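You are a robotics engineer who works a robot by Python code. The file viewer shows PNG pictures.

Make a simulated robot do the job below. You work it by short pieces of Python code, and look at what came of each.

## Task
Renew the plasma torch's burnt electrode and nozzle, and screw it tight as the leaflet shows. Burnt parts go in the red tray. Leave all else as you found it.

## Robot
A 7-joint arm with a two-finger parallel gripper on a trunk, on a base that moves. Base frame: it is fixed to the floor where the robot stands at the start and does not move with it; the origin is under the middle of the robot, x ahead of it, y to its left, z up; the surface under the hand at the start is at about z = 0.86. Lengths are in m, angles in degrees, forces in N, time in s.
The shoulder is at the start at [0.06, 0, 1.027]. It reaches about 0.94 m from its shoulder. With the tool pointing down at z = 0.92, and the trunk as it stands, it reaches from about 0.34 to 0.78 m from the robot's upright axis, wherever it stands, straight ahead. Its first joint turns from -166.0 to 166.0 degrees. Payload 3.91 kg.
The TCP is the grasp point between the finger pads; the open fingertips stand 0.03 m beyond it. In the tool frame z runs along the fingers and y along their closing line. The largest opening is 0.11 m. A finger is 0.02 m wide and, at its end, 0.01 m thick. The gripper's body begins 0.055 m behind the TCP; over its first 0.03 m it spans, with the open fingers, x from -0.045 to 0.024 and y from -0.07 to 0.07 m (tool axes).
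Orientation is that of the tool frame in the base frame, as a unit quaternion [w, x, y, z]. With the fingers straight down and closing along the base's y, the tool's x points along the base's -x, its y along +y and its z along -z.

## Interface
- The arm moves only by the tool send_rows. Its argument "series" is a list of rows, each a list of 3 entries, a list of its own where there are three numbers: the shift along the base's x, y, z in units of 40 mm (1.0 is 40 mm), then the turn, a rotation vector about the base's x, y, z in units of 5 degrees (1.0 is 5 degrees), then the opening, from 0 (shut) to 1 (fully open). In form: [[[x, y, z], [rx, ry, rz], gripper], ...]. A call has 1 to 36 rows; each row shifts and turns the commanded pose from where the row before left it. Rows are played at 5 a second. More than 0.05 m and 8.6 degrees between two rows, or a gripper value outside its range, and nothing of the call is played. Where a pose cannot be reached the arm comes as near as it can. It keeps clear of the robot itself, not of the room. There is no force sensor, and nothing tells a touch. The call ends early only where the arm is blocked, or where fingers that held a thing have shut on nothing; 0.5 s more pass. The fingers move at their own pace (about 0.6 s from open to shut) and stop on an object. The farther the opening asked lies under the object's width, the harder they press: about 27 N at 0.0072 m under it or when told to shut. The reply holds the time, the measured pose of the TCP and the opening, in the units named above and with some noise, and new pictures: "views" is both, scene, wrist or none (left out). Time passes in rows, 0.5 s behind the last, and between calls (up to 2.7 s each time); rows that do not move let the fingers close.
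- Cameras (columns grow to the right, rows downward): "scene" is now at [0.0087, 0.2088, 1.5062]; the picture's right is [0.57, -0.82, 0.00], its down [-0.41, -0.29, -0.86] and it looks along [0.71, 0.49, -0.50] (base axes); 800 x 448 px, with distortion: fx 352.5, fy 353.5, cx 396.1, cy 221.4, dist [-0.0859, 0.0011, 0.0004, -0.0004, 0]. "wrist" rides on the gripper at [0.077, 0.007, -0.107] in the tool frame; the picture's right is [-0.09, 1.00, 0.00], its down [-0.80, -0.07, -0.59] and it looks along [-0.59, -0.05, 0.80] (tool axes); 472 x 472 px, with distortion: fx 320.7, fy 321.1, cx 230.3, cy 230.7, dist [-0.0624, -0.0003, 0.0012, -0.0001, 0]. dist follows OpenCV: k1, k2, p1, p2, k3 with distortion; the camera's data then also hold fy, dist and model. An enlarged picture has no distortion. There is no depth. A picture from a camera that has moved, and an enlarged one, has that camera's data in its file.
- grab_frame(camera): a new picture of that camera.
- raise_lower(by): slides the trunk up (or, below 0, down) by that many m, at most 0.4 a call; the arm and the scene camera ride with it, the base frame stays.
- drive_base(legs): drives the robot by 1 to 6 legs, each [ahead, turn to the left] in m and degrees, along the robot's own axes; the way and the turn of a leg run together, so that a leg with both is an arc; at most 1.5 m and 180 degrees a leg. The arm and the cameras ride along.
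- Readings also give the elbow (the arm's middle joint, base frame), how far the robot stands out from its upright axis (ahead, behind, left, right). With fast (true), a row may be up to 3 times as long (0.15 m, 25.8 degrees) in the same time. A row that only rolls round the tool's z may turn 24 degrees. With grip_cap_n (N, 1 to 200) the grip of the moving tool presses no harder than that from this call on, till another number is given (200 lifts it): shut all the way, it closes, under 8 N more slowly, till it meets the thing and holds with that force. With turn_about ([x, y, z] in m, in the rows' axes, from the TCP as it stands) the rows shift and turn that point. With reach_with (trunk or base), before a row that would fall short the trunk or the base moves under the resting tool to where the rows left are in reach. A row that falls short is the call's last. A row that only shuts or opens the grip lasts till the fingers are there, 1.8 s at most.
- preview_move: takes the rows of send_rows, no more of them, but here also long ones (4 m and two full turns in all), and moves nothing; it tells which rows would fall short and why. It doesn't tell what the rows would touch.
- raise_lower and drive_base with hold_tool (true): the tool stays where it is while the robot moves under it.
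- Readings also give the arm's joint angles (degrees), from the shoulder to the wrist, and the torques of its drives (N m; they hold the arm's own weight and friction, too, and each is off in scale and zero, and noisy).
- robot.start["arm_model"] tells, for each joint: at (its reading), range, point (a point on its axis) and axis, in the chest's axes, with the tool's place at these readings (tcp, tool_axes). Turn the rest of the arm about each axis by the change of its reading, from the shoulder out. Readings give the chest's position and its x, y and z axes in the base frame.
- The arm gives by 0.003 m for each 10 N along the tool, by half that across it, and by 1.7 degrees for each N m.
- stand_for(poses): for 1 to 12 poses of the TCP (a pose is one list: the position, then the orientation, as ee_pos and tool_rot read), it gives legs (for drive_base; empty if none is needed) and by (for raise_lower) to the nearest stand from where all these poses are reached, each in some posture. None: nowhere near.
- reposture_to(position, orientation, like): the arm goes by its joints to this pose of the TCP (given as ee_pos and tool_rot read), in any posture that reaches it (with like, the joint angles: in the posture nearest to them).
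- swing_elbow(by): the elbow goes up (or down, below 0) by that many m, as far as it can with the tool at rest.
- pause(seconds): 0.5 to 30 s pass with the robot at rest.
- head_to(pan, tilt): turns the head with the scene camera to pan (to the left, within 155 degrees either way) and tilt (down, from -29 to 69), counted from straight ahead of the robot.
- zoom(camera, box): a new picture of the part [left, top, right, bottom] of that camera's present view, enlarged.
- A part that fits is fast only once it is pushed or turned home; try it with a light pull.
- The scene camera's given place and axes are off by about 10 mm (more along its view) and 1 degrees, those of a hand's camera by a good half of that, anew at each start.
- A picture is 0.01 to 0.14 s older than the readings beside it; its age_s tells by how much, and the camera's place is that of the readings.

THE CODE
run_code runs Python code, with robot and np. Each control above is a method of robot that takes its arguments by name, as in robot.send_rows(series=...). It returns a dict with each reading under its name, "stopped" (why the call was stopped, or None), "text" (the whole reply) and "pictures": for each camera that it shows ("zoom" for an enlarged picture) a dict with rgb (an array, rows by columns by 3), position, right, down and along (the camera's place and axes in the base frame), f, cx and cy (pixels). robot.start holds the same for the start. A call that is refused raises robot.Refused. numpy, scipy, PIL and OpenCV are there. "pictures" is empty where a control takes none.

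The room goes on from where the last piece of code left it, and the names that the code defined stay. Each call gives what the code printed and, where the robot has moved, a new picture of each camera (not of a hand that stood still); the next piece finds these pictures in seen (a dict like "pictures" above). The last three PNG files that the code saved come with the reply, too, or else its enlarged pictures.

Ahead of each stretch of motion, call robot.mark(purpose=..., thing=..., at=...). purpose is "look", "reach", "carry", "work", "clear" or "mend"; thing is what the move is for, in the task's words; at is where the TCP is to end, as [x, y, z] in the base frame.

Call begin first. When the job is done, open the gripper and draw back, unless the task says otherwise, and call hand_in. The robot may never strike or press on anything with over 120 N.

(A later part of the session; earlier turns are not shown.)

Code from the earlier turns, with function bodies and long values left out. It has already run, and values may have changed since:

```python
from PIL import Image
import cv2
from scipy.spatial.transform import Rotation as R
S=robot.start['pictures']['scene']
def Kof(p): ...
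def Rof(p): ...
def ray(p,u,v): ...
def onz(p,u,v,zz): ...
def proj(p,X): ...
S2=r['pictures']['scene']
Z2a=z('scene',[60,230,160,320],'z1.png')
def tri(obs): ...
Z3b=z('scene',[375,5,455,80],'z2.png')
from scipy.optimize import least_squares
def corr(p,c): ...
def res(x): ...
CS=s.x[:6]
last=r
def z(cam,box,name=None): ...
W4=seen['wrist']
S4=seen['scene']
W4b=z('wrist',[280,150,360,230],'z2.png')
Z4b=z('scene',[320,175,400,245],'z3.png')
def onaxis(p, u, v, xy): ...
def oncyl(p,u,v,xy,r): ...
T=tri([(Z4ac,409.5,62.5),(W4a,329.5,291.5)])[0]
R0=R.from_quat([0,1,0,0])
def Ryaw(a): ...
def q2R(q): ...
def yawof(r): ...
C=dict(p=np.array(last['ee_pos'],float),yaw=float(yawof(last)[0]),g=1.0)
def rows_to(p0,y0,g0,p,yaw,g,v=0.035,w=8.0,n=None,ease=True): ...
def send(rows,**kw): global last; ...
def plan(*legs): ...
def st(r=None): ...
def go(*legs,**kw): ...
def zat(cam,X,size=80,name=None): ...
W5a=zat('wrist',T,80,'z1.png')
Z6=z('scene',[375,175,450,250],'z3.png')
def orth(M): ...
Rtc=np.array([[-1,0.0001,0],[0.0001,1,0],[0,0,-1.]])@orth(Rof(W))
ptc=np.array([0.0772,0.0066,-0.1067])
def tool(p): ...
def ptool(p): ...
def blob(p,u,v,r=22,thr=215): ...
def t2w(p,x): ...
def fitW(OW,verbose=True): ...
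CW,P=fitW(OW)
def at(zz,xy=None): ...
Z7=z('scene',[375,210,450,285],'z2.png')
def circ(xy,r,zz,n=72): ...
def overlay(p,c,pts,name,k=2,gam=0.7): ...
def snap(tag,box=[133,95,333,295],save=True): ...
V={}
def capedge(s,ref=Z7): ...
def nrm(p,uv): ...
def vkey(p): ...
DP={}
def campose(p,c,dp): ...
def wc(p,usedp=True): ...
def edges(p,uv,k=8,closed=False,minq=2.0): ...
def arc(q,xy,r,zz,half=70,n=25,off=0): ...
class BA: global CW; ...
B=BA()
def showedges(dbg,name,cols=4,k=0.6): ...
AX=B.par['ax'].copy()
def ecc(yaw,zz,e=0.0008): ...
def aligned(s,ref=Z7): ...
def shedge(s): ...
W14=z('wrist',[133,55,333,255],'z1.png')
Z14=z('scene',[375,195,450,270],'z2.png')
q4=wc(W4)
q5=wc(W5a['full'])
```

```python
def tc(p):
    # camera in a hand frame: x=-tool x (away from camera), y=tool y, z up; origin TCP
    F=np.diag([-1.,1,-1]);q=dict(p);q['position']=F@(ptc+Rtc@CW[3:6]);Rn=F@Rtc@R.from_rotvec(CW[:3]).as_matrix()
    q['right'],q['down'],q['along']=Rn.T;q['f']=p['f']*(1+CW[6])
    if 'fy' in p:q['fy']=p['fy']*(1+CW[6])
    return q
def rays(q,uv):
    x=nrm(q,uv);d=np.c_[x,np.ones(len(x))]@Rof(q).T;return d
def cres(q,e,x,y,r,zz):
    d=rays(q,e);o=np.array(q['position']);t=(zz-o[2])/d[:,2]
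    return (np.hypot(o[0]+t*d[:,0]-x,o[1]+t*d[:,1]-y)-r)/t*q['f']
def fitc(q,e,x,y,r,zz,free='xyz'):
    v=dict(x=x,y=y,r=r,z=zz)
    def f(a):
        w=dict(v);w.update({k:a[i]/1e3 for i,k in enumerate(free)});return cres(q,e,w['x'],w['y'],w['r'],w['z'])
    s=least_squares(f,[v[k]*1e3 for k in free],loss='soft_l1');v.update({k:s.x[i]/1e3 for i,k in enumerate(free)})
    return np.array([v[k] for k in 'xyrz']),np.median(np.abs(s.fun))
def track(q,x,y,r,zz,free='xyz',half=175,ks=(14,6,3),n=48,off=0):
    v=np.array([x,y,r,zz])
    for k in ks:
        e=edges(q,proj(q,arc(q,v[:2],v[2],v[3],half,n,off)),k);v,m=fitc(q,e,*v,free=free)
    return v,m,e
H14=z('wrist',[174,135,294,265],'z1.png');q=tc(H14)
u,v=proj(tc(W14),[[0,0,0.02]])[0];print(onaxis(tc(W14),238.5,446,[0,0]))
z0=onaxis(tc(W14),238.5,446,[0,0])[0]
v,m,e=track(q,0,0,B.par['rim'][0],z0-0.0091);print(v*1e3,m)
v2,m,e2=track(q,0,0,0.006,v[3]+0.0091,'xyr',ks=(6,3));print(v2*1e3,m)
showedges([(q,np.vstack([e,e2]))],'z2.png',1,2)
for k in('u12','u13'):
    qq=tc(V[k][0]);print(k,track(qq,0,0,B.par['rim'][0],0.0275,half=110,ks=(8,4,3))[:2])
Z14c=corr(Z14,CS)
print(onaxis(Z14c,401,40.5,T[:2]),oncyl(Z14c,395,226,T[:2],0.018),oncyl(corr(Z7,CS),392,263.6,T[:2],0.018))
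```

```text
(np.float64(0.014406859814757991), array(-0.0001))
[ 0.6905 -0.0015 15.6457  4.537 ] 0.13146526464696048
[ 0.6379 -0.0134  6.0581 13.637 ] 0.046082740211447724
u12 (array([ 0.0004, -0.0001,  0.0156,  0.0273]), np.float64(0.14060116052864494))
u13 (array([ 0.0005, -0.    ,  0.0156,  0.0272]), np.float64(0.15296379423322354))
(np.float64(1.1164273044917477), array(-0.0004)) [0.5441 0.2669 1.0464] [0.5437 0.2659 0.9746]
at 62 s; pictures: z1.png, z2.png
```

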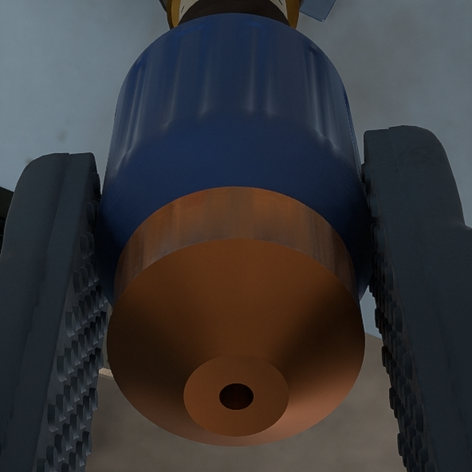

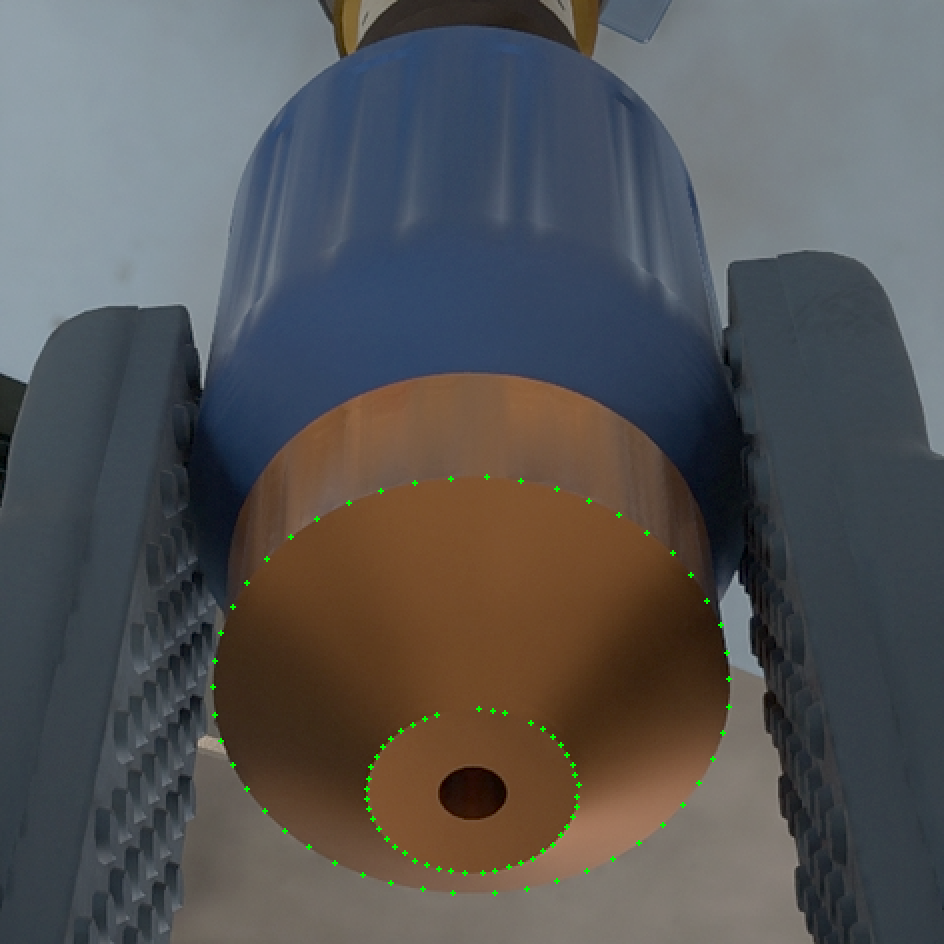

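```python
from scipy.interpolate import CubicSpline
def curve(pts,yaw=None,g=None,v=0.04,w=8.2,blend=0.03,gfrac=(0,1)):
    # polyline from the commanded pose through pts with rounded corners, eased in and out
    Pn=[C['p'].copy()]+[np.array(p,float) for p in pts];path=[Pn[0]]
    for i in range(1,len(Pn)-1):
        a,b,c=Pn[i-1:i+2];la=np.linalg.norm(a-b);lc=np.linalg.norm(c-b)
        s=b+(a-b)/la*min(blend,la*0.5);e=b+(c-b)/lc*min(blend,lc*0.5)
        for t in np.linspace(0,1,12):path.append((1-t)**2*s+2*t*(1-t)*b+t*t*e)
    path.append(Pn[-1]);path=np.array(path);L=np.r_[0,np.cumsum(np.linalg.norm(np.diff(path,axis=0),axis=1))]
    y0,g0=C['yaw'],C['g'];yaw=y0 if yaw is None else yaw;g=g0 if g is None else g
    n=int(np.ceil(max(L[-1]*1.6/v,abs(yaw-y0)/w,3)));t=np.linspace(0,1,n+1);s=(t-0.6*np.sin(2*np.pi*t)/(2*np.pi))*L[-1]
    X=np.c_[[np.interp(s,L,path[:,k]) for k in range(3)]].T
    G=np.interp(t,gfrac,[g0,g])
    return [[list(map(float,(X[i+1]-X[i])/0.04)),[0,0,float((yaw-y0)/n/5)],float(G[i+1])] for i in range(n)]
CAP=np.array([0.792,0.140])
rows=curve([at(1.135),[0.68,0.2,1.10],at(1.0,CAP),at(0.943,CAP)],yaw=85)
print(len(rows),robot.preview_move(series=rows)['text'])
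robot.mark(purpose='carry',thing='blue retaining cap with shield',at=at(0.927,CAP))
send(rows);st()
W15=z('wrist',[133,55,333,255],'z1.png');print(ptool(W15))
Z15=zat('scene',at(0.9,CAP),75,'z2.png')
Z15t=z('scene',[375,195,450,270],'z3.png')
```

```text
15 every row is in reach
t 65.8 cmd [0.792 0.14  0.943] 85.0 | err mm [ 0.6 -0.6  0.8] ypr [84.97 -0.01  0.16] w 0.036 
   q [40.7, 66.7, 46.1, 68.8, -47.8, 63.2, -76.6] tq [0.27, -25.35, 6.26, -5.41, -0.2, -0.01, -0.08] chest z 1.1577
(array([0.792 , 0.1392, 0.9425]), array([84.9807, -0.0623,  0.0279]))
at 66 s; pictures: scene, wrist, z1.png, z2.png, z3.png
```

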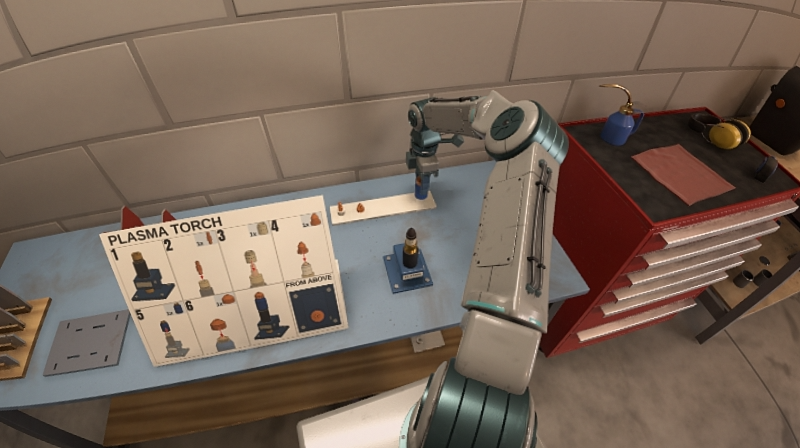

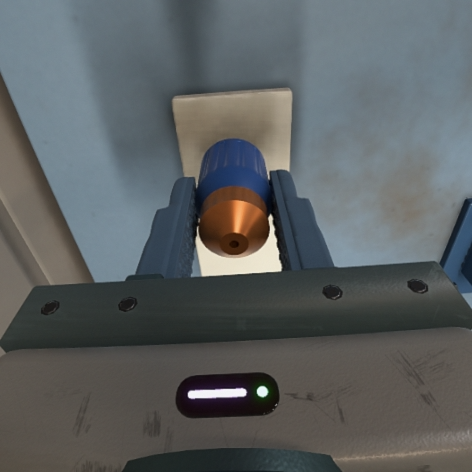

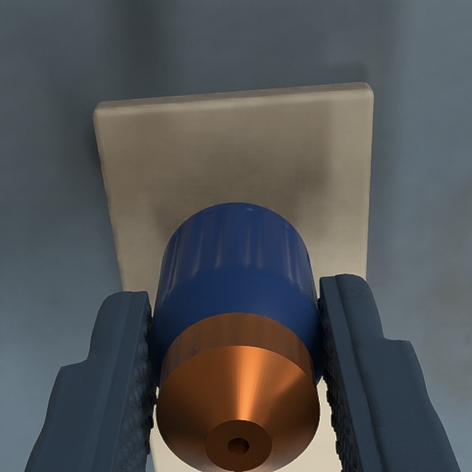

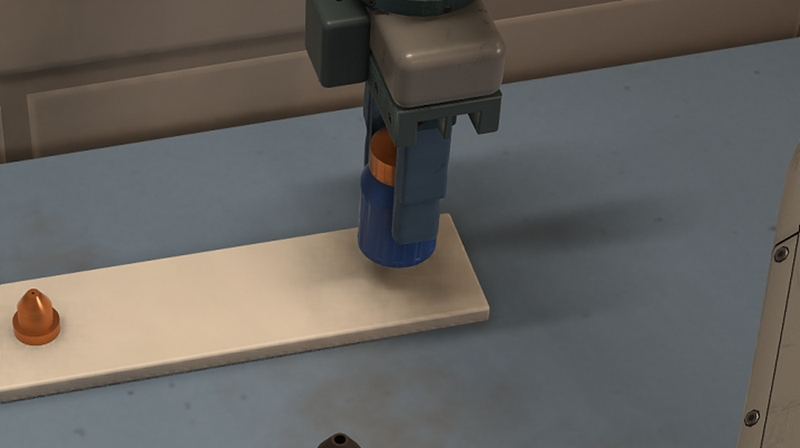

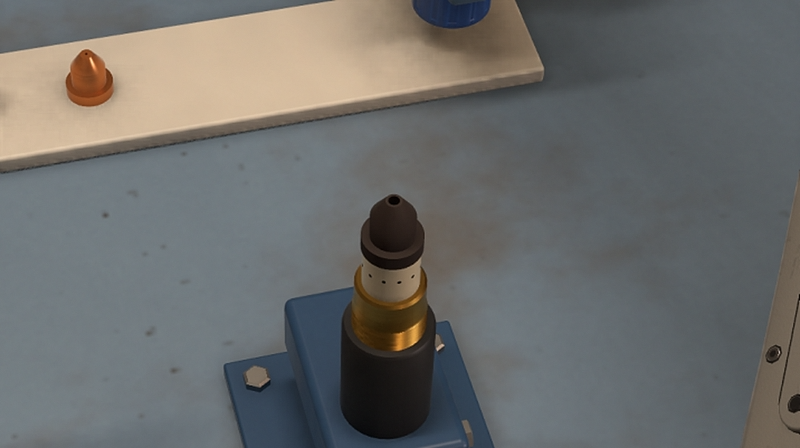

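```python
q=wc(W15)
print(tri([(q4,198,171),(q5,358.5,177),(q,373.5,89)]),tri([(q4,199.5,202.5),(q5,401,182),(q,93,109)]))
for zz in(0.862,0.865,0.868):print(zz,np.linalg.norm(onz(q,373.5,89,zz)-onz(q,93,109,zz)))
qq=tc(W15);v,m,e=track(qq,0.0007,0,0.0185,-0.058,'zr',half=70,ks=(10,4,3));print('cap lower edge',v*1e3,m)
# scene camera: local shift so that it agrees with the hand camera at the torch
def sc(p):
    q=corr(p,CS);q['position']=q['position']+SD;return q
q6=corr(Z6,CS);d=ray(q6,394.5,306);X=np.r_[AX,B.par['tipz']];o=np.array(q6['position']);SD=X-(o+d*((X-o)@d));print(SD)
q=sc(Z15t)
print('noz tip',onaxis(q,394,200,AX))
for n,uv in dict(nozL=(370,220),nozR=(417,220),flL=(361,238),flR=(425,238),ringL=(362,280),ringR=(421,280),brL=(355,285),brR=(427,285)).items():print(n,onaxis(q,*uv,AX))
print('flange top',oncyl(q,392,260,AX,0.0112),'flange bot',oncyl(q,392,270,AX,0.0112),'ring bot',oncyl(q,391,303,AX,0.0105),'brass top',oncyl(q,391,309,AX,0.013),'brass bot',oncyl(q,389,351,AX,0.0135),'body bot',oncyl(q,386,438,AX,0.0175))
```

```text
(array([0.7528, 0.1059, 0.8684]), [array([0.5, 0.2]), array([-0.8,  0.6]), array([-2.8,  0.6])]) (array([0.8213, 0.0984, 0.8691]), [array([ 0.2, -0.1]), array([-0.6,  0.3]), array([-3. ,  1.6])])
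0.862 0.07119077697633874
0.865 0.07010723987438948
0.868 0.0690237027724402
cap lower edge [  0.7      0.      19.0783 -56.2371] 0.009290058281548826
[-0.0004 -0.0007 -0.0001]
noz tip (np.float64(1.0414300707020008), array(0.0002))
nozL (np.float64(1.0304175405543239), array(-0.0078))
nozR (np.float64(1.0316119627374691), array(0.0085))
flL (np.float64(1.0206039010160775), array(-0.0107))
flR (np.float64(1.0222874551488603), array(0.0117))
ringL (np.float64(0.9971367266350721), array(-0.0099))
ringR (np.float64(0.9988106312683259), array(0.0112))
brL (np.float64(0.9942234632797857), array(-0.0124))
brR (np.float64(0.9962676676259133), array(0.0135))
flange top [0.5476 0.2649 1.0226] flange bot [0.5475 0.2648 1.0171] ring bot [0.5481 0.2643 0.9976] brass top [0.5458 0.2652 0.9974] brass bot [0.5453 0.2654 0.9733] body bot [0.5415 0.2665 0.9239]
at 66 s; pictures: none, as the robot has not moved
```

```python
go(dict(p=at(0.9252,CAP),v=0.006))
W16=z('wrist',[133,55,333,255],'z1.png');print(ptool(W16))
Z16=zat('scene',at(0.9,CAP),75,'z2.png')
print(track(tc(W16),0.0007,0,B.par['rim'][0],0.0045,ks=(8,4,3))[:2])
```

```text
t 67.2 cmd [0.792  0.14   0.9252] 85.0 | err mm [-0.1  1.   2.4] ypr [85.06 -0.01  0.16] w 0.036 
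   q [40.3, 68.0, 45.3, 68.9, -48.3, 61.7, -76.4] tq [0.25, -25.11, 5.5, -5.78, -0.16, -0.02, -0.01] chest z 1.1577
(array([0.7933, 0.1393, 0.9247]), array([85.0331,  0.0277,  0.0468]))
(array([ 0.0007, -0.    ,  0.0156,  0.0044]), np.float64(0.08401588765931362))
at 67 s; pictures: scene, wrist, z1.png, z2.png
```

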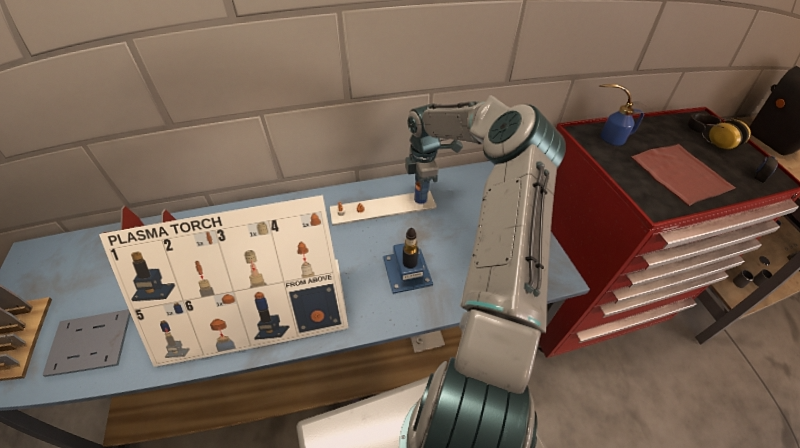

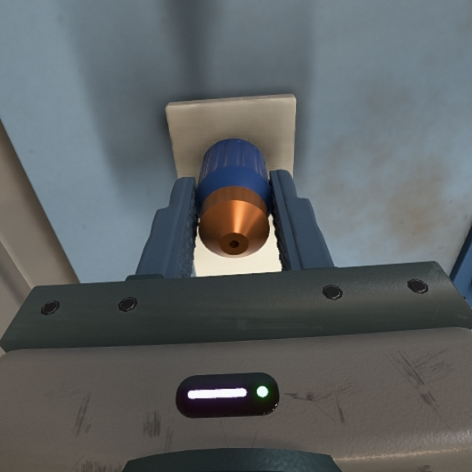

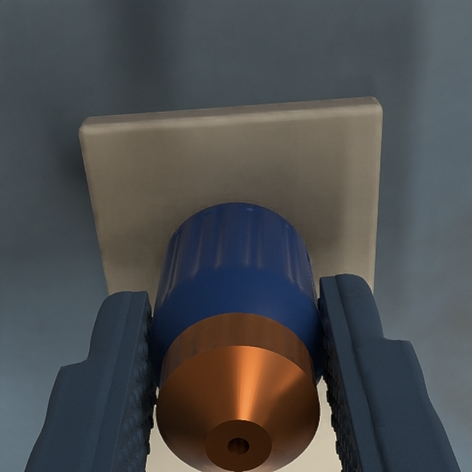

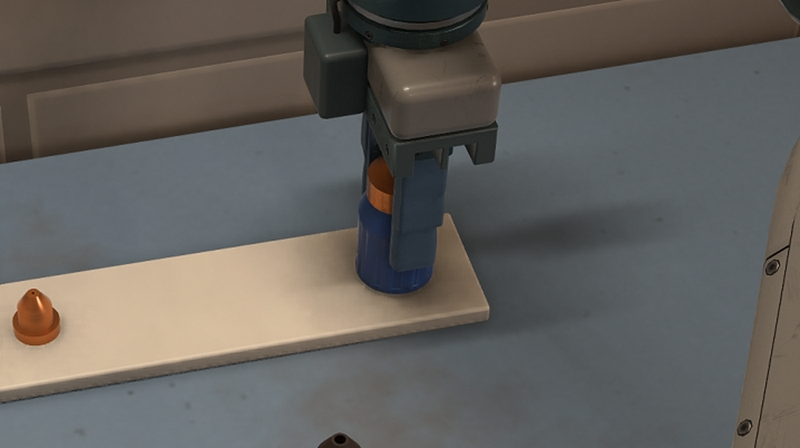

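```python
go(dict(p=at(0.9234,CAP),n=2))
W17=z('wrist',[133,55,333,255],'z1.png');print(ptool(W17))
Z17=zat('scene',at(0.9,CAP),75,'z2.png')
print(track(tc(W17),0.0007,0,B.par['rim'][0],0.0045,ks=(8,4,3))[:2])
```

```text
t 67.7 cmd [0.792  0.14   0.9234] 85.0 | err mm [ 1.5 -0.4  2. ] ypr [85.06 -0.01  0.16] w 0.036 
   q [40.3, 68.0, 45.2, 68.9, -48.3, 61.6, -76.4] tq [-0.58, -23.91, 4.99, -5.07, -0.2, -0.06, 0.04] chest z 1.1578
(array([0.7935, 0.1392, 0.9255]), array([85.0635, -0.0181, -0.0457]))
(array([ 0.0007, -0.    ,  0.0156,  0.0044]), np.float64(0.13133804663219256))
at 68 s; pictures: scene, wrist, z1.png, z2.png
```

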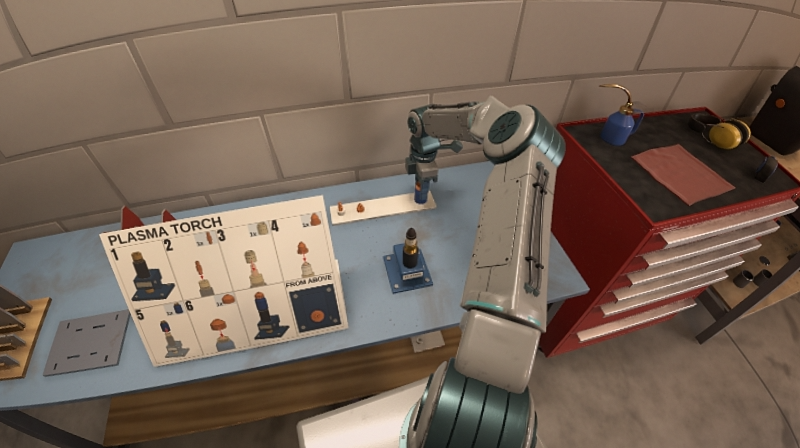

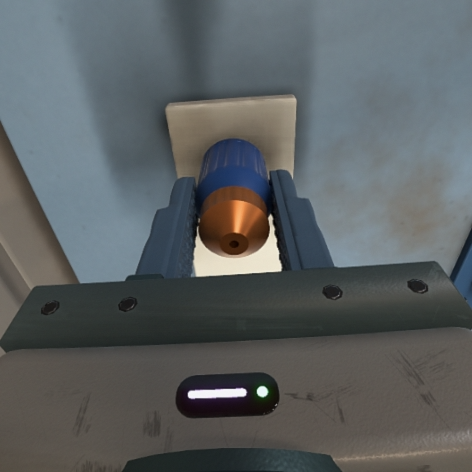

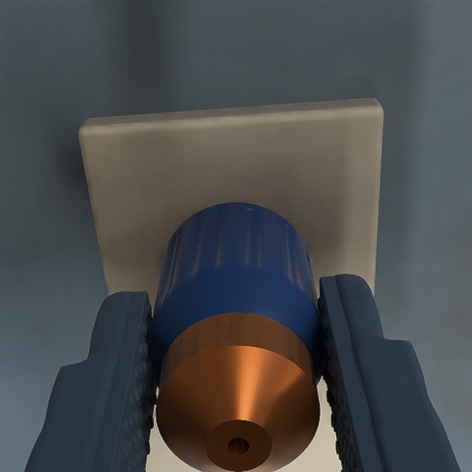

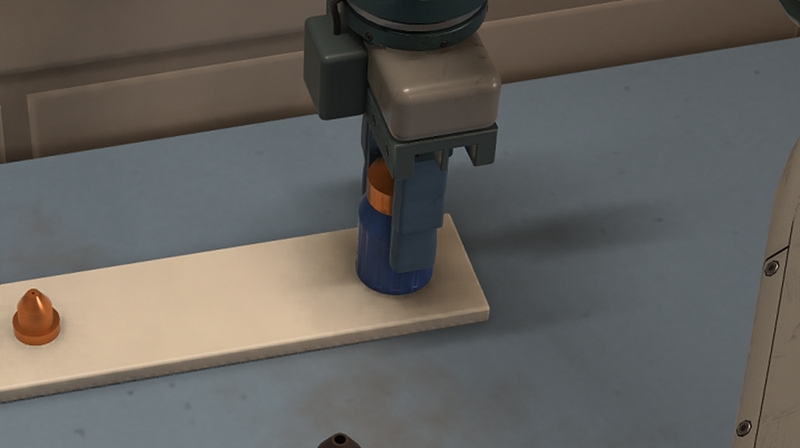

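```python
robot.mark(purpose='clear',thing='blue retaining cap with shield',at=at(1.0,CAP))
go(dict(g=0.5,n=1))
W18=z('wrist',[174,135,294,265]);print(track(tc(W18),0.0007,0,B.par['rim'][0],0.0045,ks=(14,4,3))[:2])
robot.mark(purpose='reach',thing='burnt nozzle',at=at(1.054))
rows=curve([at(1.02,CAP),[0.66,0.21,1.115],at(1.125),at(1.09)],yaw=-10,g=0.33,gfrac=(0.4,1))
print(len(rows),robot.preview_move(series=rows)['text'])
send(rows);st()
W19=zat('wrist',at(1.02),90,'z1.png');print(ptool(W19));W19b=zat('wrist',[0.565,0.26,0.89],150,'z3.png')
Z19=z('scene',[375,185,450,260],'z2.png')
```

```text
t 68.2 cmd [0.792  0.14   0.9234] 85.0 | err mm [-0.7  0.5  1.2] ypr [85.06  0.   -0.  ] w 0.0555 
   q [40.3, 68.0, 45.1, 69.2, -48.4, 61.4, -76.3] tq [0.3, -23.45, 5.44, -5.62, -0.13, 0.02, -0.13] chest z 1.1577
(array([ 0.0006, -0.0009,  0.0156,  0.0057]), np.float64(0.05338784663454407))
17 every row is in reach
t 72.4 cmd [0.5581 0.2611 1.09  ] -10.0 | err mm [ 0.  -0.3  0. ] ypr [-10.1    0.24  -0.09] w 0.0353 
   q [48.1, 16.0, 42.4, 123.8, -15.2, 45.5, 14.3] tq [-0.19, -10.41, 1.01, -6.34, -0.14, 0.03, -0.09] chest z 1.1579
(array([0.5586, 0.262 , 1.0897]), array([-10.1004,   0.2556,  -0.0529]))
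at 72 s; pictures: scene, wrist, z1.png, z3.png, z2.png
```

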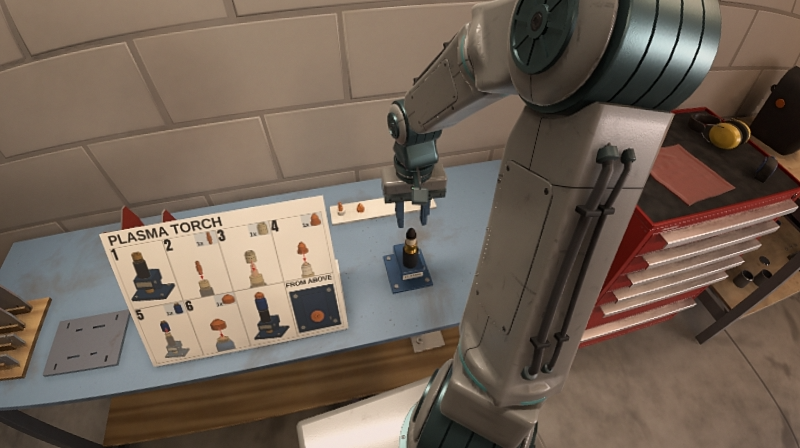

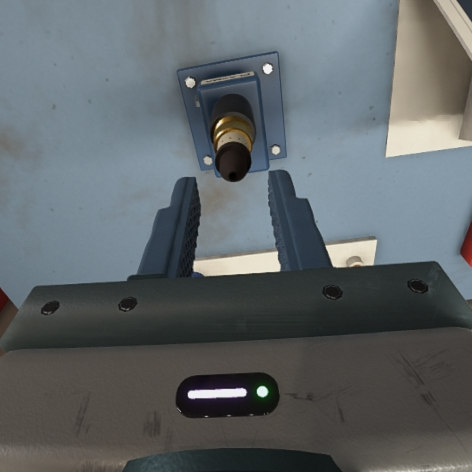

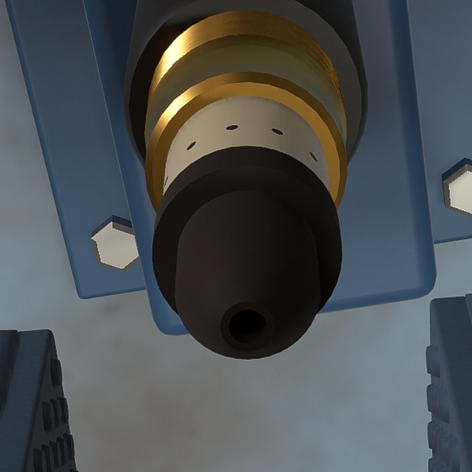

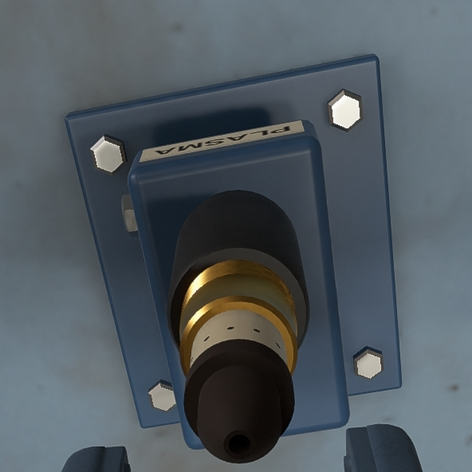

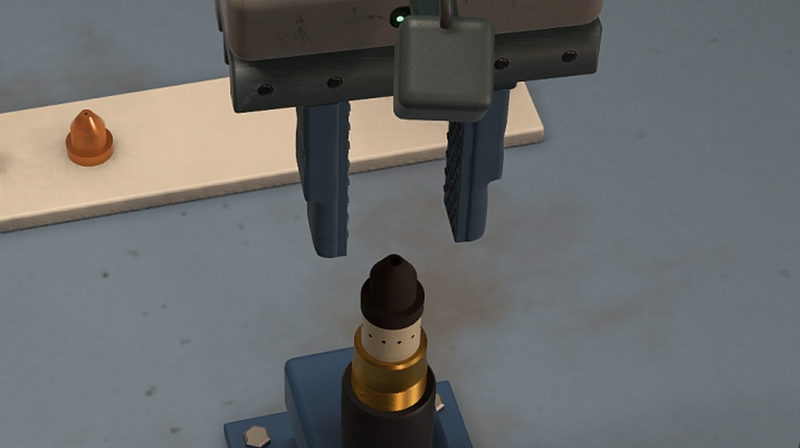

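```python
from scipy.ndimage import label
def bolt(p,X):
    q=wc(p);u,v=proj(q,X)[0];rad=0.0062*q['f']/((X-q['position'])@q['along'])
    if not(rad<u<471-rad and rad<v<471-rad):return None
    g=p['rgb'][:,:,0].astype(float);Y,Xx=np.mgrid[:472,:472];d=np.hypot(Xx-u,Y-v)
    c=np.median(g[d<rad*0.4]);bg=np.percentile(g[(d>rad*0.9)&(d<rad*1.4)],60)
    if c-bg<30:return None
    L,_=label((g>bg+0.55*(c-bg))&(d<rad*1.5));m=L==L[int(v),int(u)]
    return Xx[m].mean(),Y[m].mean()
MC={'body':(B.par['body'][0],B.par['body'][1],70)}
def localize(pb,bolts=('bFL','bFR'),circs=(),show=None):
    k=vkey(pb);DP.pop(k,None)
    DP[k]=np.r_[0.5*(C['p']-tool(pb)[0])*[1,1,0],0,0,0]
    pts=[(n,bolt(pb,B.par[n])) for n in bolts];pts=[a for a in pts if a[1]]
    for kk in(9,3):
        E=[]
        for p,n in [(pb,'body')]+list(circs):
            r,zz,h=MC[n];q=wc(p);E.append((p,r,zz,edges(p,proj(q,arc(q,AX,r,zz,h,21)),kk)))
        def f(x):
            DP[k]=x/1e3;out=[x[:3]/0.6,x[3:]/1.0];q=wc(pb)
            for n,uv in pts:out.append((proj(q,B.par[n])[0]-uv)/0.8)
            for p,r,zz,e in E:
                if len(e):out.append(cres(wc(p),e,*AX,r,zz))
            return np.concatenate(out)
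        s=least_squares(f,DP[k]*1e3,loss='soft_l1',f_scale=1.5);DP[k]=s.x/1e3
    X,Rt=tool(pb);X=X+DP[k][:3];Rt=R.from_rotvec(DP[k][3:])*R.from_matrix(Rt)
    print('TCP-axis mm',np.round((X[:2]-AX)*1e3,2),'z',round(X[2],4),'ypr',np.round((Rt*R0.inv()).as_euler('zyx',degrees=True),2),'dp',np.round(s.x,2),'cost',round(s.cost,1),len(pts))
    if show:showedges([(p,e) for p,r,zz,e in E],show,len(E),1)
    return X,Rt
localize(W19b,('bFL','bFR','bBL'))
q=wc(W19);dbg=[]
for n,r,uv,h in [('brassbot',0.0133,(240,12),60),('brasstop',0.013,(245,74),85),('ringbot',0.0105,(245,96),65),('flbot',0.011,(246,146),60),('fltop',0.011,(246,170),115),('nozbot',0.008,(246,190),70),('noztop',0.003,(246,303),175)]:
    zz=oncyl(q,*uv,AX,r)[2];v,m,e=track(q,*AX,r,zz,'rz',half=h,ks=(5,3),n=25);print(n,v[2:],round(m,2),round(zz,4));dbg.append(e)
    MC[n]=(v[2],v[3],h)
showedges([(q,np.vstack(dbg))],'z1.png',1,2)
```

```text
TCP-axis mm [-0.59  0.24] z 1.0895 ypr [-10.08   0.27  -0.07] dp [-1.07 -0.66 -0.23 -0.37  0.19  0.27] cost 2.9 3
brassbot [0.0139 0.9733] 0.14 0.9723
brasstop [0.0134 0.9972] 0.22 0.9971
ringbot [0.0106 0.998 ] 0.5 0.9981
flbot [0.0113 1.0172] 0.47 1.0166
fltop [0.0113 1.0232] 0.81 1.024
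nozbot [0.0083 1.0233] 0.61 1.0225
noztop [0.003  1.0414] 0.66 1.0417
at 72 s; pictures: z1.png
```

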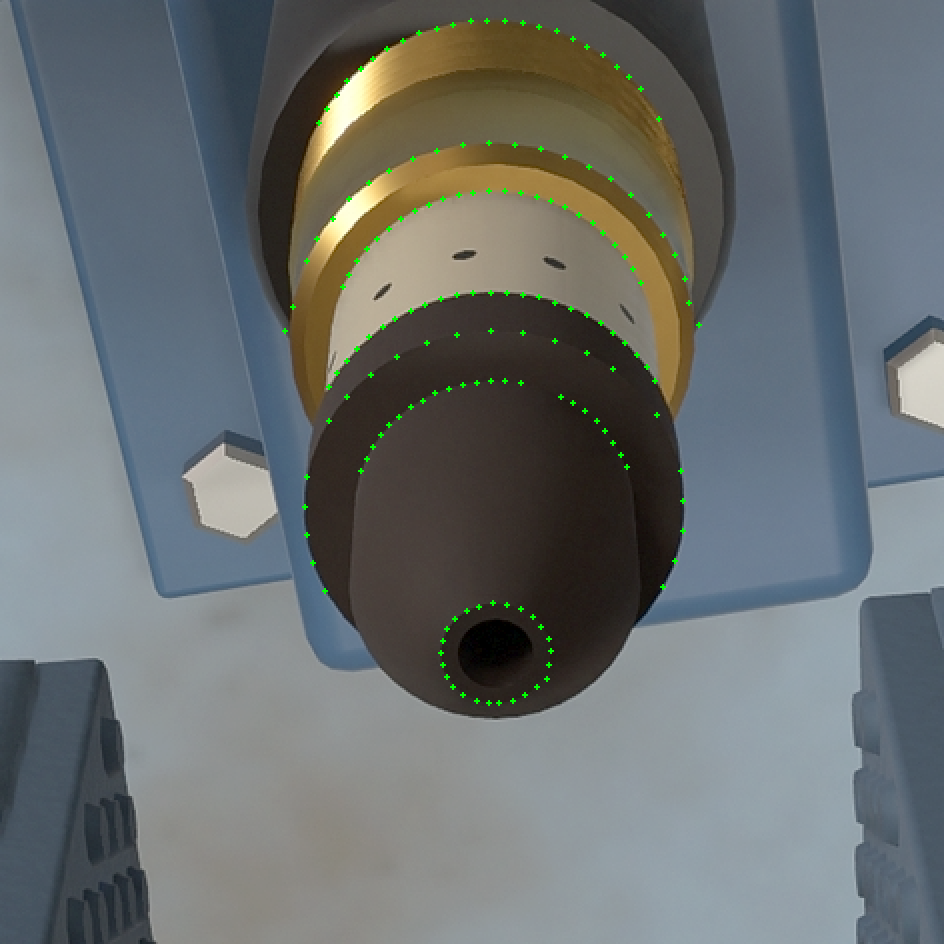

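```python
go(dict(p=[AX[0]+0.0003,AX[1],1.0547],g=0.27,v=0.014),dict(n=1),dict(g=0,n=1))
def look(zz=1.02,circs=('brassbot','brasstop'),bolts=('bFL','bFR'),size=90):
    a=zat('wrist',at(zz),size,'z1.png');b=zat('wrist',[0.565,0.26,0.91],160)
    s=z('scene',[375,195,450,270],'z2.png')
    X,Rt=localize(b,bolts,[(a,n) for n in circs])
    return a,b,s,X,Rt
L20=look()
robot.mark(purpose='carry',thing='burnt nozzle',at=[0.80,0.575,0.905])
go(dict(d=[0,0,0.008],n=5))
L21=look()
Image.fromarray(L20[0]['rgb']).save('z0.png')
```

```text
t 74.0 cmd [0.5584 0.2611 1.0547] -10.0 | err mm [1.6 1.3 0. ] ypr [-10.1    0.24  -0.09] w 0.0153 
   q [46.4, 20.7, 41.3, 125.4, -21.0, 41.0, 19.5] tq [-0.59, -11.89, 1.39, -5.93, -0.15, -0.02, 0.0] chest z 1.1568
TCP-axis mm [0.69 0.23] z 1.0547 ypr [-10.17   0.35  -0.08] dp [-0.75 -0.45  0.41 -0.5  -0.29  0.26] cost 5.6 2
t 75.4 cmd [0.5584 0.2611 1.0627] -10.0 | err mm [1.2 0.2 0.7] ypr [-10.1    0.24  -0.09] w 0.0153 
   q [47.1, 19.5, 42.0, 125.0, -19.6, 42.2, 18.3] tq [0.35, -11.55, 1.54, -5.86, -0.1, 0.01, -0.03] chest z 1.1568
TCP-axis mm [0.37 0.2 ] z 1.0636 ypr [-10.04   0.32  -0.06] dp [-0.26  0.36  0.19 -0.86 -0.55  0.16] cost 5.0 2
at 75 s; pictures: scene, wrist, z1.png, z2.png, z0.png
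```

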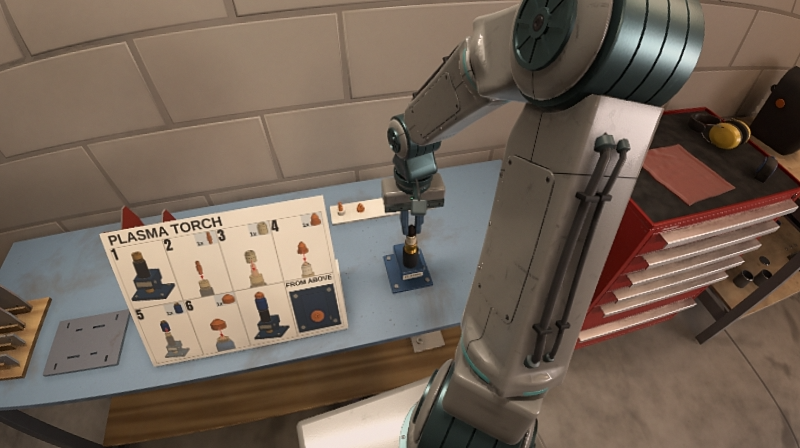

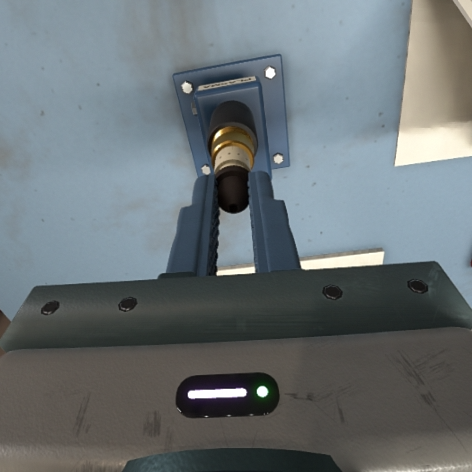

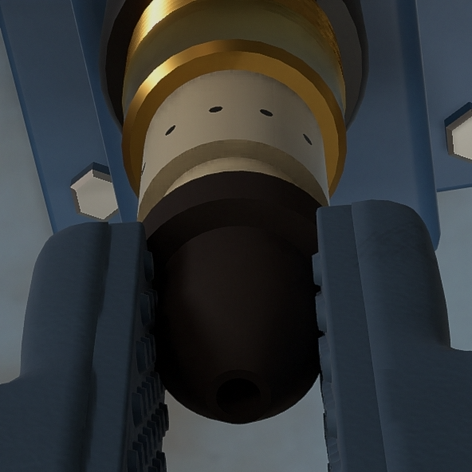

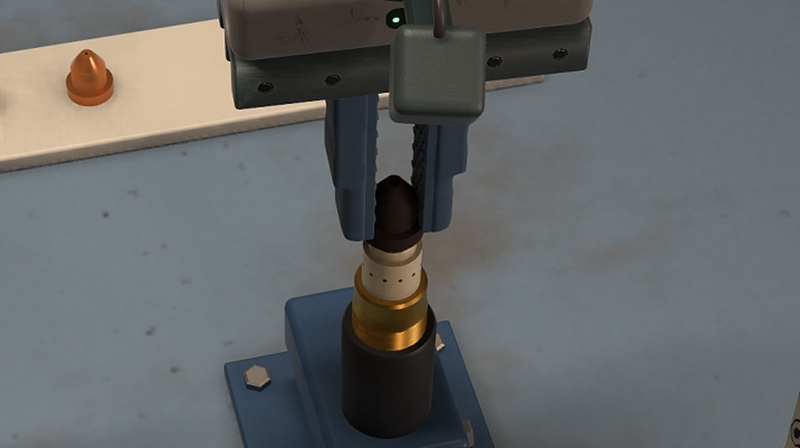

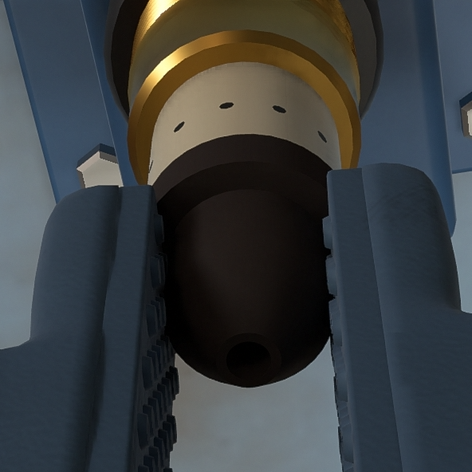

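```python
for L in(L20,L21):
    q=wc(L[0]);print('ring',track(q,*AX,MC['ringbot'][0],MC['ringbot'][1],'xy',half=65,ks=(10,3),n=25)[0]-np.r_[AX,0,0],'noz in hand',track(tc(L[0]),0,0,0.003,1.0414-1.0547,'xy',ks=(10,3))[:2])
for n,(u,v) in dict(t1=(427,152),t2=(411,203),t3=(471,157),t4=(471,208)).items():print(n,onz(q4,u,v,0.89))
print('tray far corner',tri([(q4,412,204),(corr(Z2a,CS),388,149),(corr(Z3b,CS),42,56)]))
print('leaflet top corner',tri([(corr(S,CS),481,222),(corr(S2,CS),79,228),(corr(S4,CS),324,195),(q4,469,149)]))
Image.fromarray(cv2.resize(W4['rgb'][100:260,340:472],None,fx=5,fy=5,interpolation=cv2.INTER_CUBIC)).save('z1.png')
```

```text
ring [0.0005 0.     0.0106 0.998 ] noz in hand (array([ 0.0005, -0.0001,  0.003 , -0.0133]), np.float64(0.35021046787975846))
ring [ 0.0005 -0.0002  0.0106  0.998 ] noz in hand (array([ 0.0005, -0.0001,  0.003 , -0.0133]), np.float64(0.3489060472644464))
t1 [0.7366 0.5206 0.89  ]
t2 [0.8438 0.5169 0.89  ]
t3 [0.7515 0.6076 0.89  ]
t4 [0.8655 0.6475 0.89  ]
tray far corner (array([0.8458, 0.5225, 0.892 ]), [array([2. , 0.2]), array([ 3.3, -1.6]), array([3.8, 4.7])])
leaflet top corner (array([0.6258, 0.4188, 1.1249]), [array([1.1, 1. ]), array([-0.5, -0. ]), array([-0.6, -0.2]), array([ 1.6, -0.2])])
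at 75 s; pictures: z1.png
```

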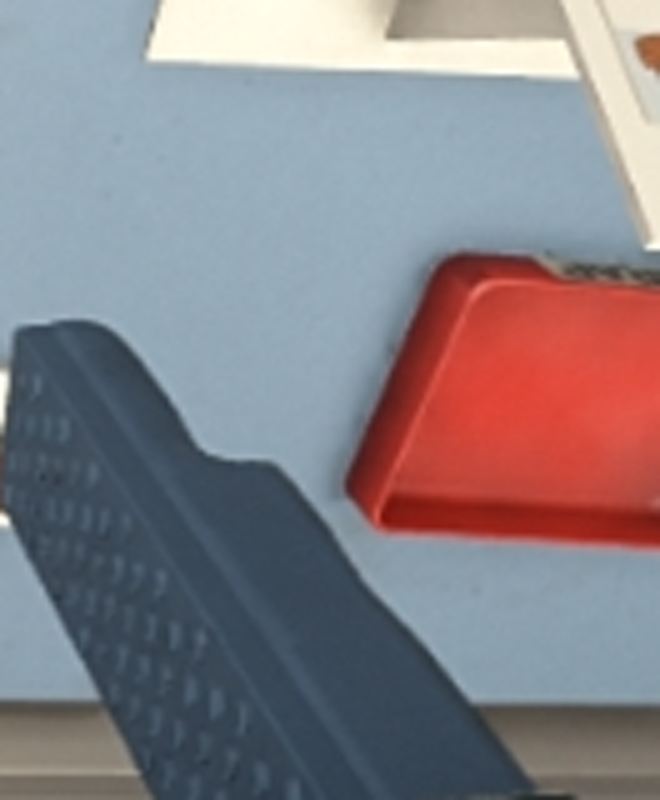

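```python
AM=robot.start['arm_model']
def fk(q,chest):
    Ts=[];M=np.eye(4)
    for i in range(7):
        a=np.array(AM['axis'][i]);p=np.array(AM['point'][i]);Rm=R.from_rotvec(a/np.linalg.norm(a)*np.radians(q[i]-AM['at'][i])).as_matrix()
        A=np.eye(4);A[:3,:3]=Rm;A[:3,3]=p-Rm@p;M=M@A;Ts.append((M@np.r_[p,1])[:3]+chest)
    Ts.append((M@np.r_[AM['tcp'],1])[:3]+chest);return np.array(Ts)
def leafclear(r=None):
    r=r or last;J=fk(r['joint angles'],np.array(r['chest position']))
    E=np.array([0.626,0.419,1.125])+np.linspace(0,0.44,45)[:,None]*[0.095,0.995,0]
    out=[]
    for a,b in((1,3),(3,4),(4,5),(5,7)):
        X=J[a]+np.linspace(0,1,30)[:,None]*(J[b]-J[a]);out.append(np.linalg.norm(X[:,None]-E[None],axis=2).min())
    print('link axes to leaflet top',np.round(out,3))
print(onz(q4,435,157,0.892),onz(q4,415.5,205,0.892))
go(dict(p=at(1.085),v=0.008))
rows=curve([at(1.105),[0.79,0.29,1.08],[0.803,0.585,0.99],[0.803,0.585,0.965]],blend=0.07)
print(len(rows),robot.preview_move(series=rows)['text'])
send(rows);st();leafclear()
Z22=z('scene',[375,195,450,270],'z2.png')
```

```text
[0.7464 0.5369 0.892 ] [0.8479 0.5261 0.892 ]
t 76.6 cmd [0.5581 0.2611 1.085 ] -10.0 | err mm [0.  0.9 1.5] ypr [-10.1    0.24  -0.09] w 0.0153 
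   q [48.9, 16.7, 43.5, 123.9, -16.3, 45.3, 15.4] tq [0.12, -11.35, 1.05, -6.1, -0.12, 0.14, -0.06] chest z 1.1568
23 every row is in reach
t 81.8 cmd [0.803 0.585 0.965] -10.0 | err mm [0.  1.1 2.2] ypr [-10.1    0.01  -0.11] w 0.0153 
   q [-8.0, 64.4, 31.2, 58.2, -31.3, 64.8, 47.5] tq [0.33, -25.78, 3.26, -6.64, -0.12, 0.06, -0.03] chest z 1.1564
link axes to leaflet top [0.194 0.148 0.126 0.161]
at 82 s; pictures: scene, wrist, z2.png
```

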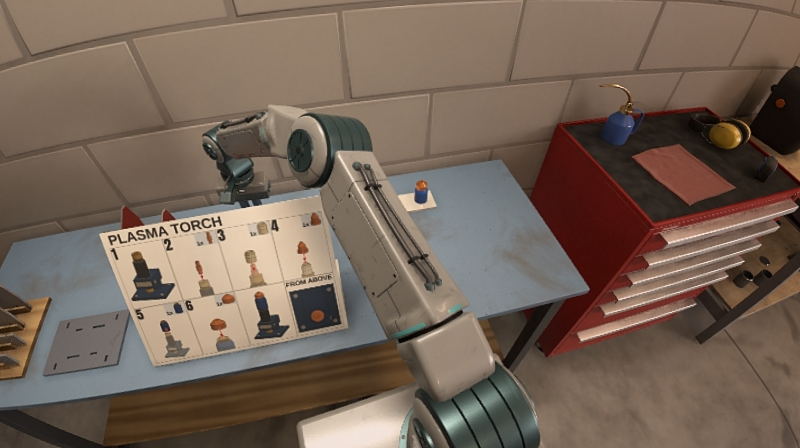

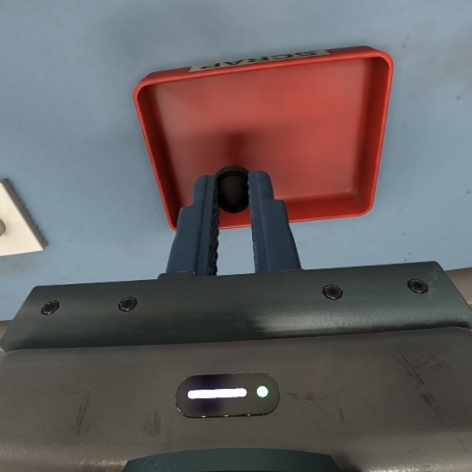

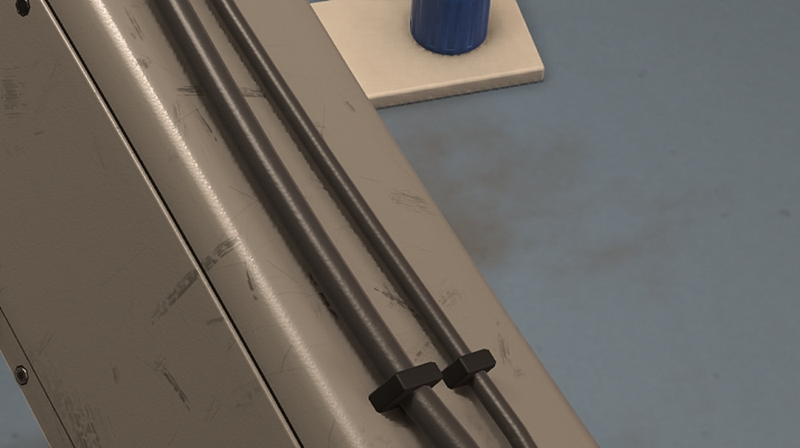

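```python
W22=seen['wrist'];q=wc(W22)
for uv in((134,88),(393,55),(373,212)):print(onz(q,*uv,0.892))
print('floor corner',onz(q,357,193,0.863))
robot.mark(purpose='carry',thing='burnt nozzle',at=[0.806,0.615,0.901])
send(curve([[0.806,0.615,0.935],[0.806,0.615,0.9015]],v=0.02));st();leafclear()
```

```text
[0.7461 0.5438 0.892 ]
[0.7662 0.6856 0.892 ]
[0.8679 0.6728 0.892 ]
floor corner [0.8685 0.6704 0.863 ]
t 83.4 cmd [0.806  0.615  0.9015] -10.0 | err mm [-0.4  1.2  0.1] ypr [-10.1   -0.12   0.1 ] w 0.0153 
   q [-11.6, 72.8, 31.0, 51.4, -33.5, 62.8, 48.8] tq [0.07, -26.64, 2.88, -6.78, -0.13, -0.12, -0.09] chest z 1.1558
link axes to leaflet top [0.143 0.09  0.077 0.161]
at 83 s; pictures: scene, wrist
```

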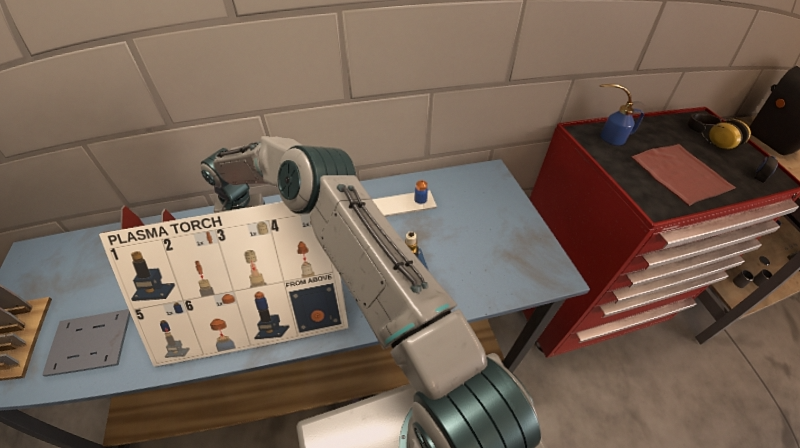

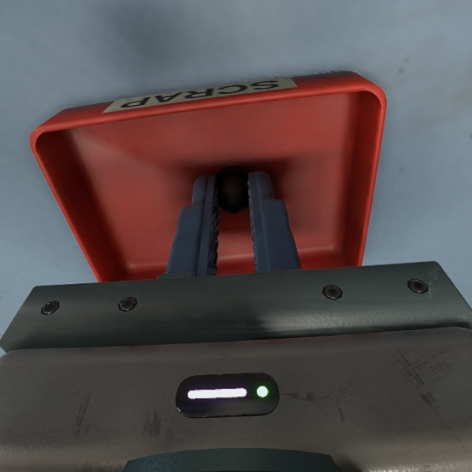

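```python
robot.mark(purpose='clear',thing='burnt nozzle',at=[0.805,0.60,0.98])
go(dict(g=0.31,n=1))
W23=z('wrist',[174,135,294,255],'z3.png');print(track(tc(W23),0.0005,0,0.003,-0.0143,'yz',ks=(10,3))[:2])
robot.mark(purpose='reach',thing='swirl ring',at=at(1.031))
rows=curve([[0.806,0.615,0.99],[0.79,0.29,1.08],at(1.11),at(1.078)],blend=0.06)
send(rows);st()
L24=look(1.01,bolts=('bFL','bFR','bBL'),size=80)
```

```text
t 84.0 cmd [0.806  0.615  0.9015] -10.0 | err mm [0.5 0.3 0.5] ypr [-10.1   -0.24   0.09] w 0.0338 
   q [-11.6, 72.9, 31.1, 51.2, -33.5, 62.9, 48.7] tq [0.13, -26.03, 2.97, -6.34, -0.09, 0.05, 0.02] chest z 1.1559
(array([ 0.0005,  0.0003,  0.003 , -0.0147]), np.float64(1.1247874306484416))
t 89.8 cmd [0.5581 0.2611 1.078 ] -10.0 | err mm [-0.8  0.2  0.4] ypr [-10.1   -0.13   0.22] w 0.0338 
   q [48.9, 17.7, 43.5, 124.6, -17.4, 43.6, 16.3] tq [0.82, -11.75, 1.14, -6.26, -0.05, 0.04, -0.12] chest z 1.158
TCP-axis mm [-0.55  0.46] z 1.0772 ypr [-10.07   0.02   0.21] dp [-0.81 -0.67  0.39 -0.92 -0.69  0.02] cost 6.7 3
at 90 s; pictures: scene, wrist, z3.png, z1.png, z2.png
```

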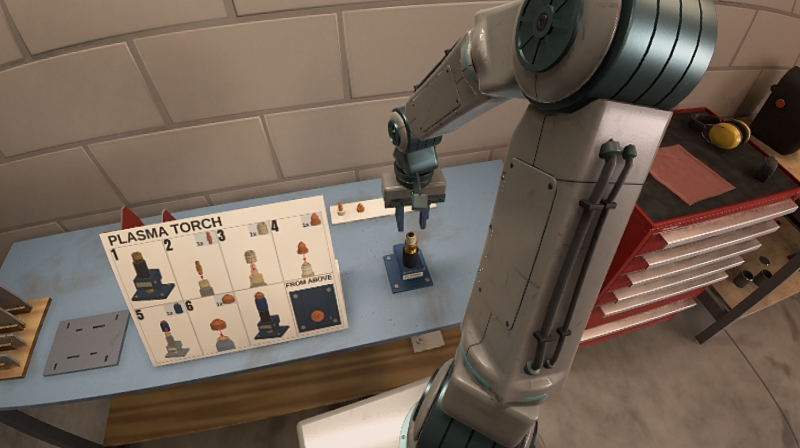

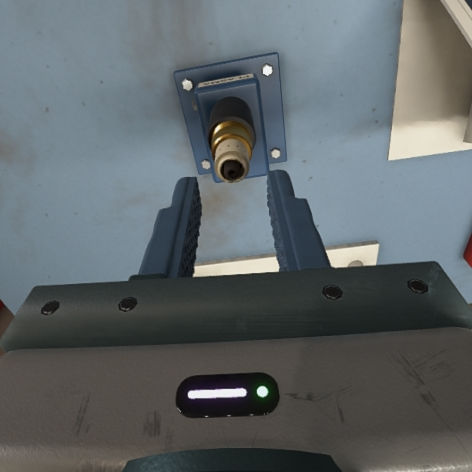

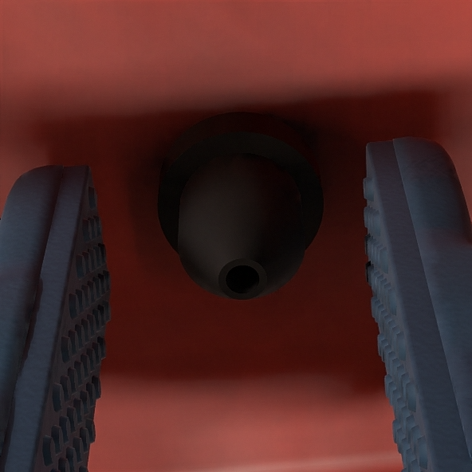

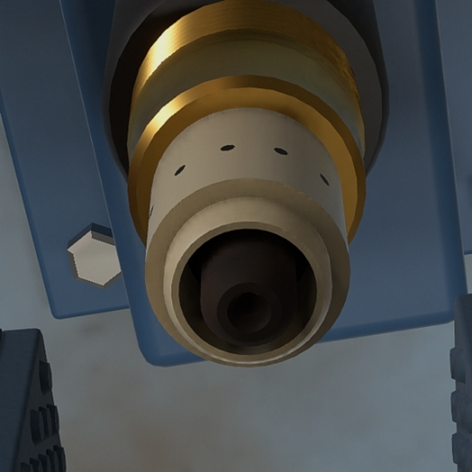

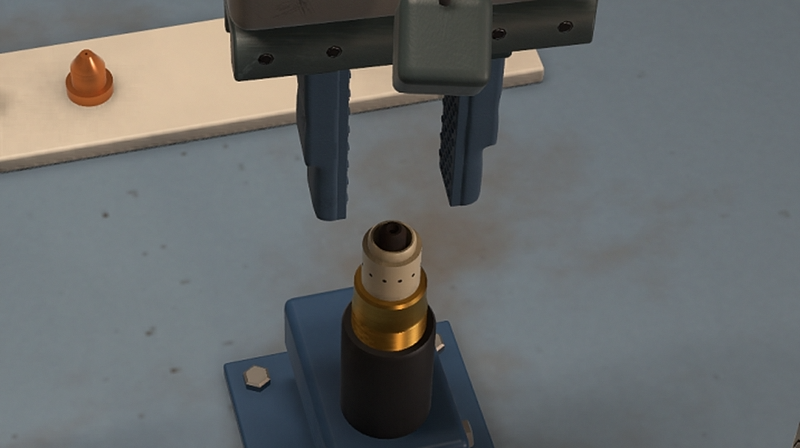

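```python
q=wc(L24[0]);v,m,e=track(q,*AX,MC['ringbot'][0],MC['ringbot'][1],'xy',half=65,ks=(10,3),n=25);print(v[:2]-AX,m);RX=v[:2];dbg=[e]
for n,r,uv,h in [('ringsh',0.0106,(247,179),120),('spigbot',0.0086,(247,198),70),('spigtop',0.0076,(247,222),175),('ringin',0.007,(247,229),175),('eltop',0.003,(250,282),175)]:
    zz=oncyl(q,*uv,RX,r)[2];v,m,e=track(q,*RX,r,zz,'rz',half=h,ks=(4,3),n=25);print(n,v[2:],round(m,2),round(zz,4));dbg.append(e)
    MC[n]=(v[2],v[3],h)
showedges([(q,np.vstack(dbg))],'z1.png',1,2)
qs=sc(L24[2]);print(onaxis(qs,393,227,AX),oncyl(qs,391,300.5,AX,0.0106))
Image.fromarray(np.hstack([cv2.resize(p['rgb'][190:360,340:450],None,fx=4,fy=4,interpolation=cv2.INTER_CUBIC) for p in(Z15t,L20[2],L24[2])])).save('z2.png')
```

```text
[ 0.0005 -0.0001] 0.056872904658469475
ringsh [0.0106 1.0172] 0.2 1.0176
spigbot [0.0086 1.0173] 0.22 1.0176
spigtop [0.0077 1.0212] 0.17 1.0211
ringin [0.007  1.0212] 0.04 1.0214
eltop [0.0032 1.0255] 0.78 1.025
(np.float64(1.027163602426771), array(0.0002)) [0.5481 0.2645 0.9993]
at 90 s; pictures: z1.png, z2.png
```

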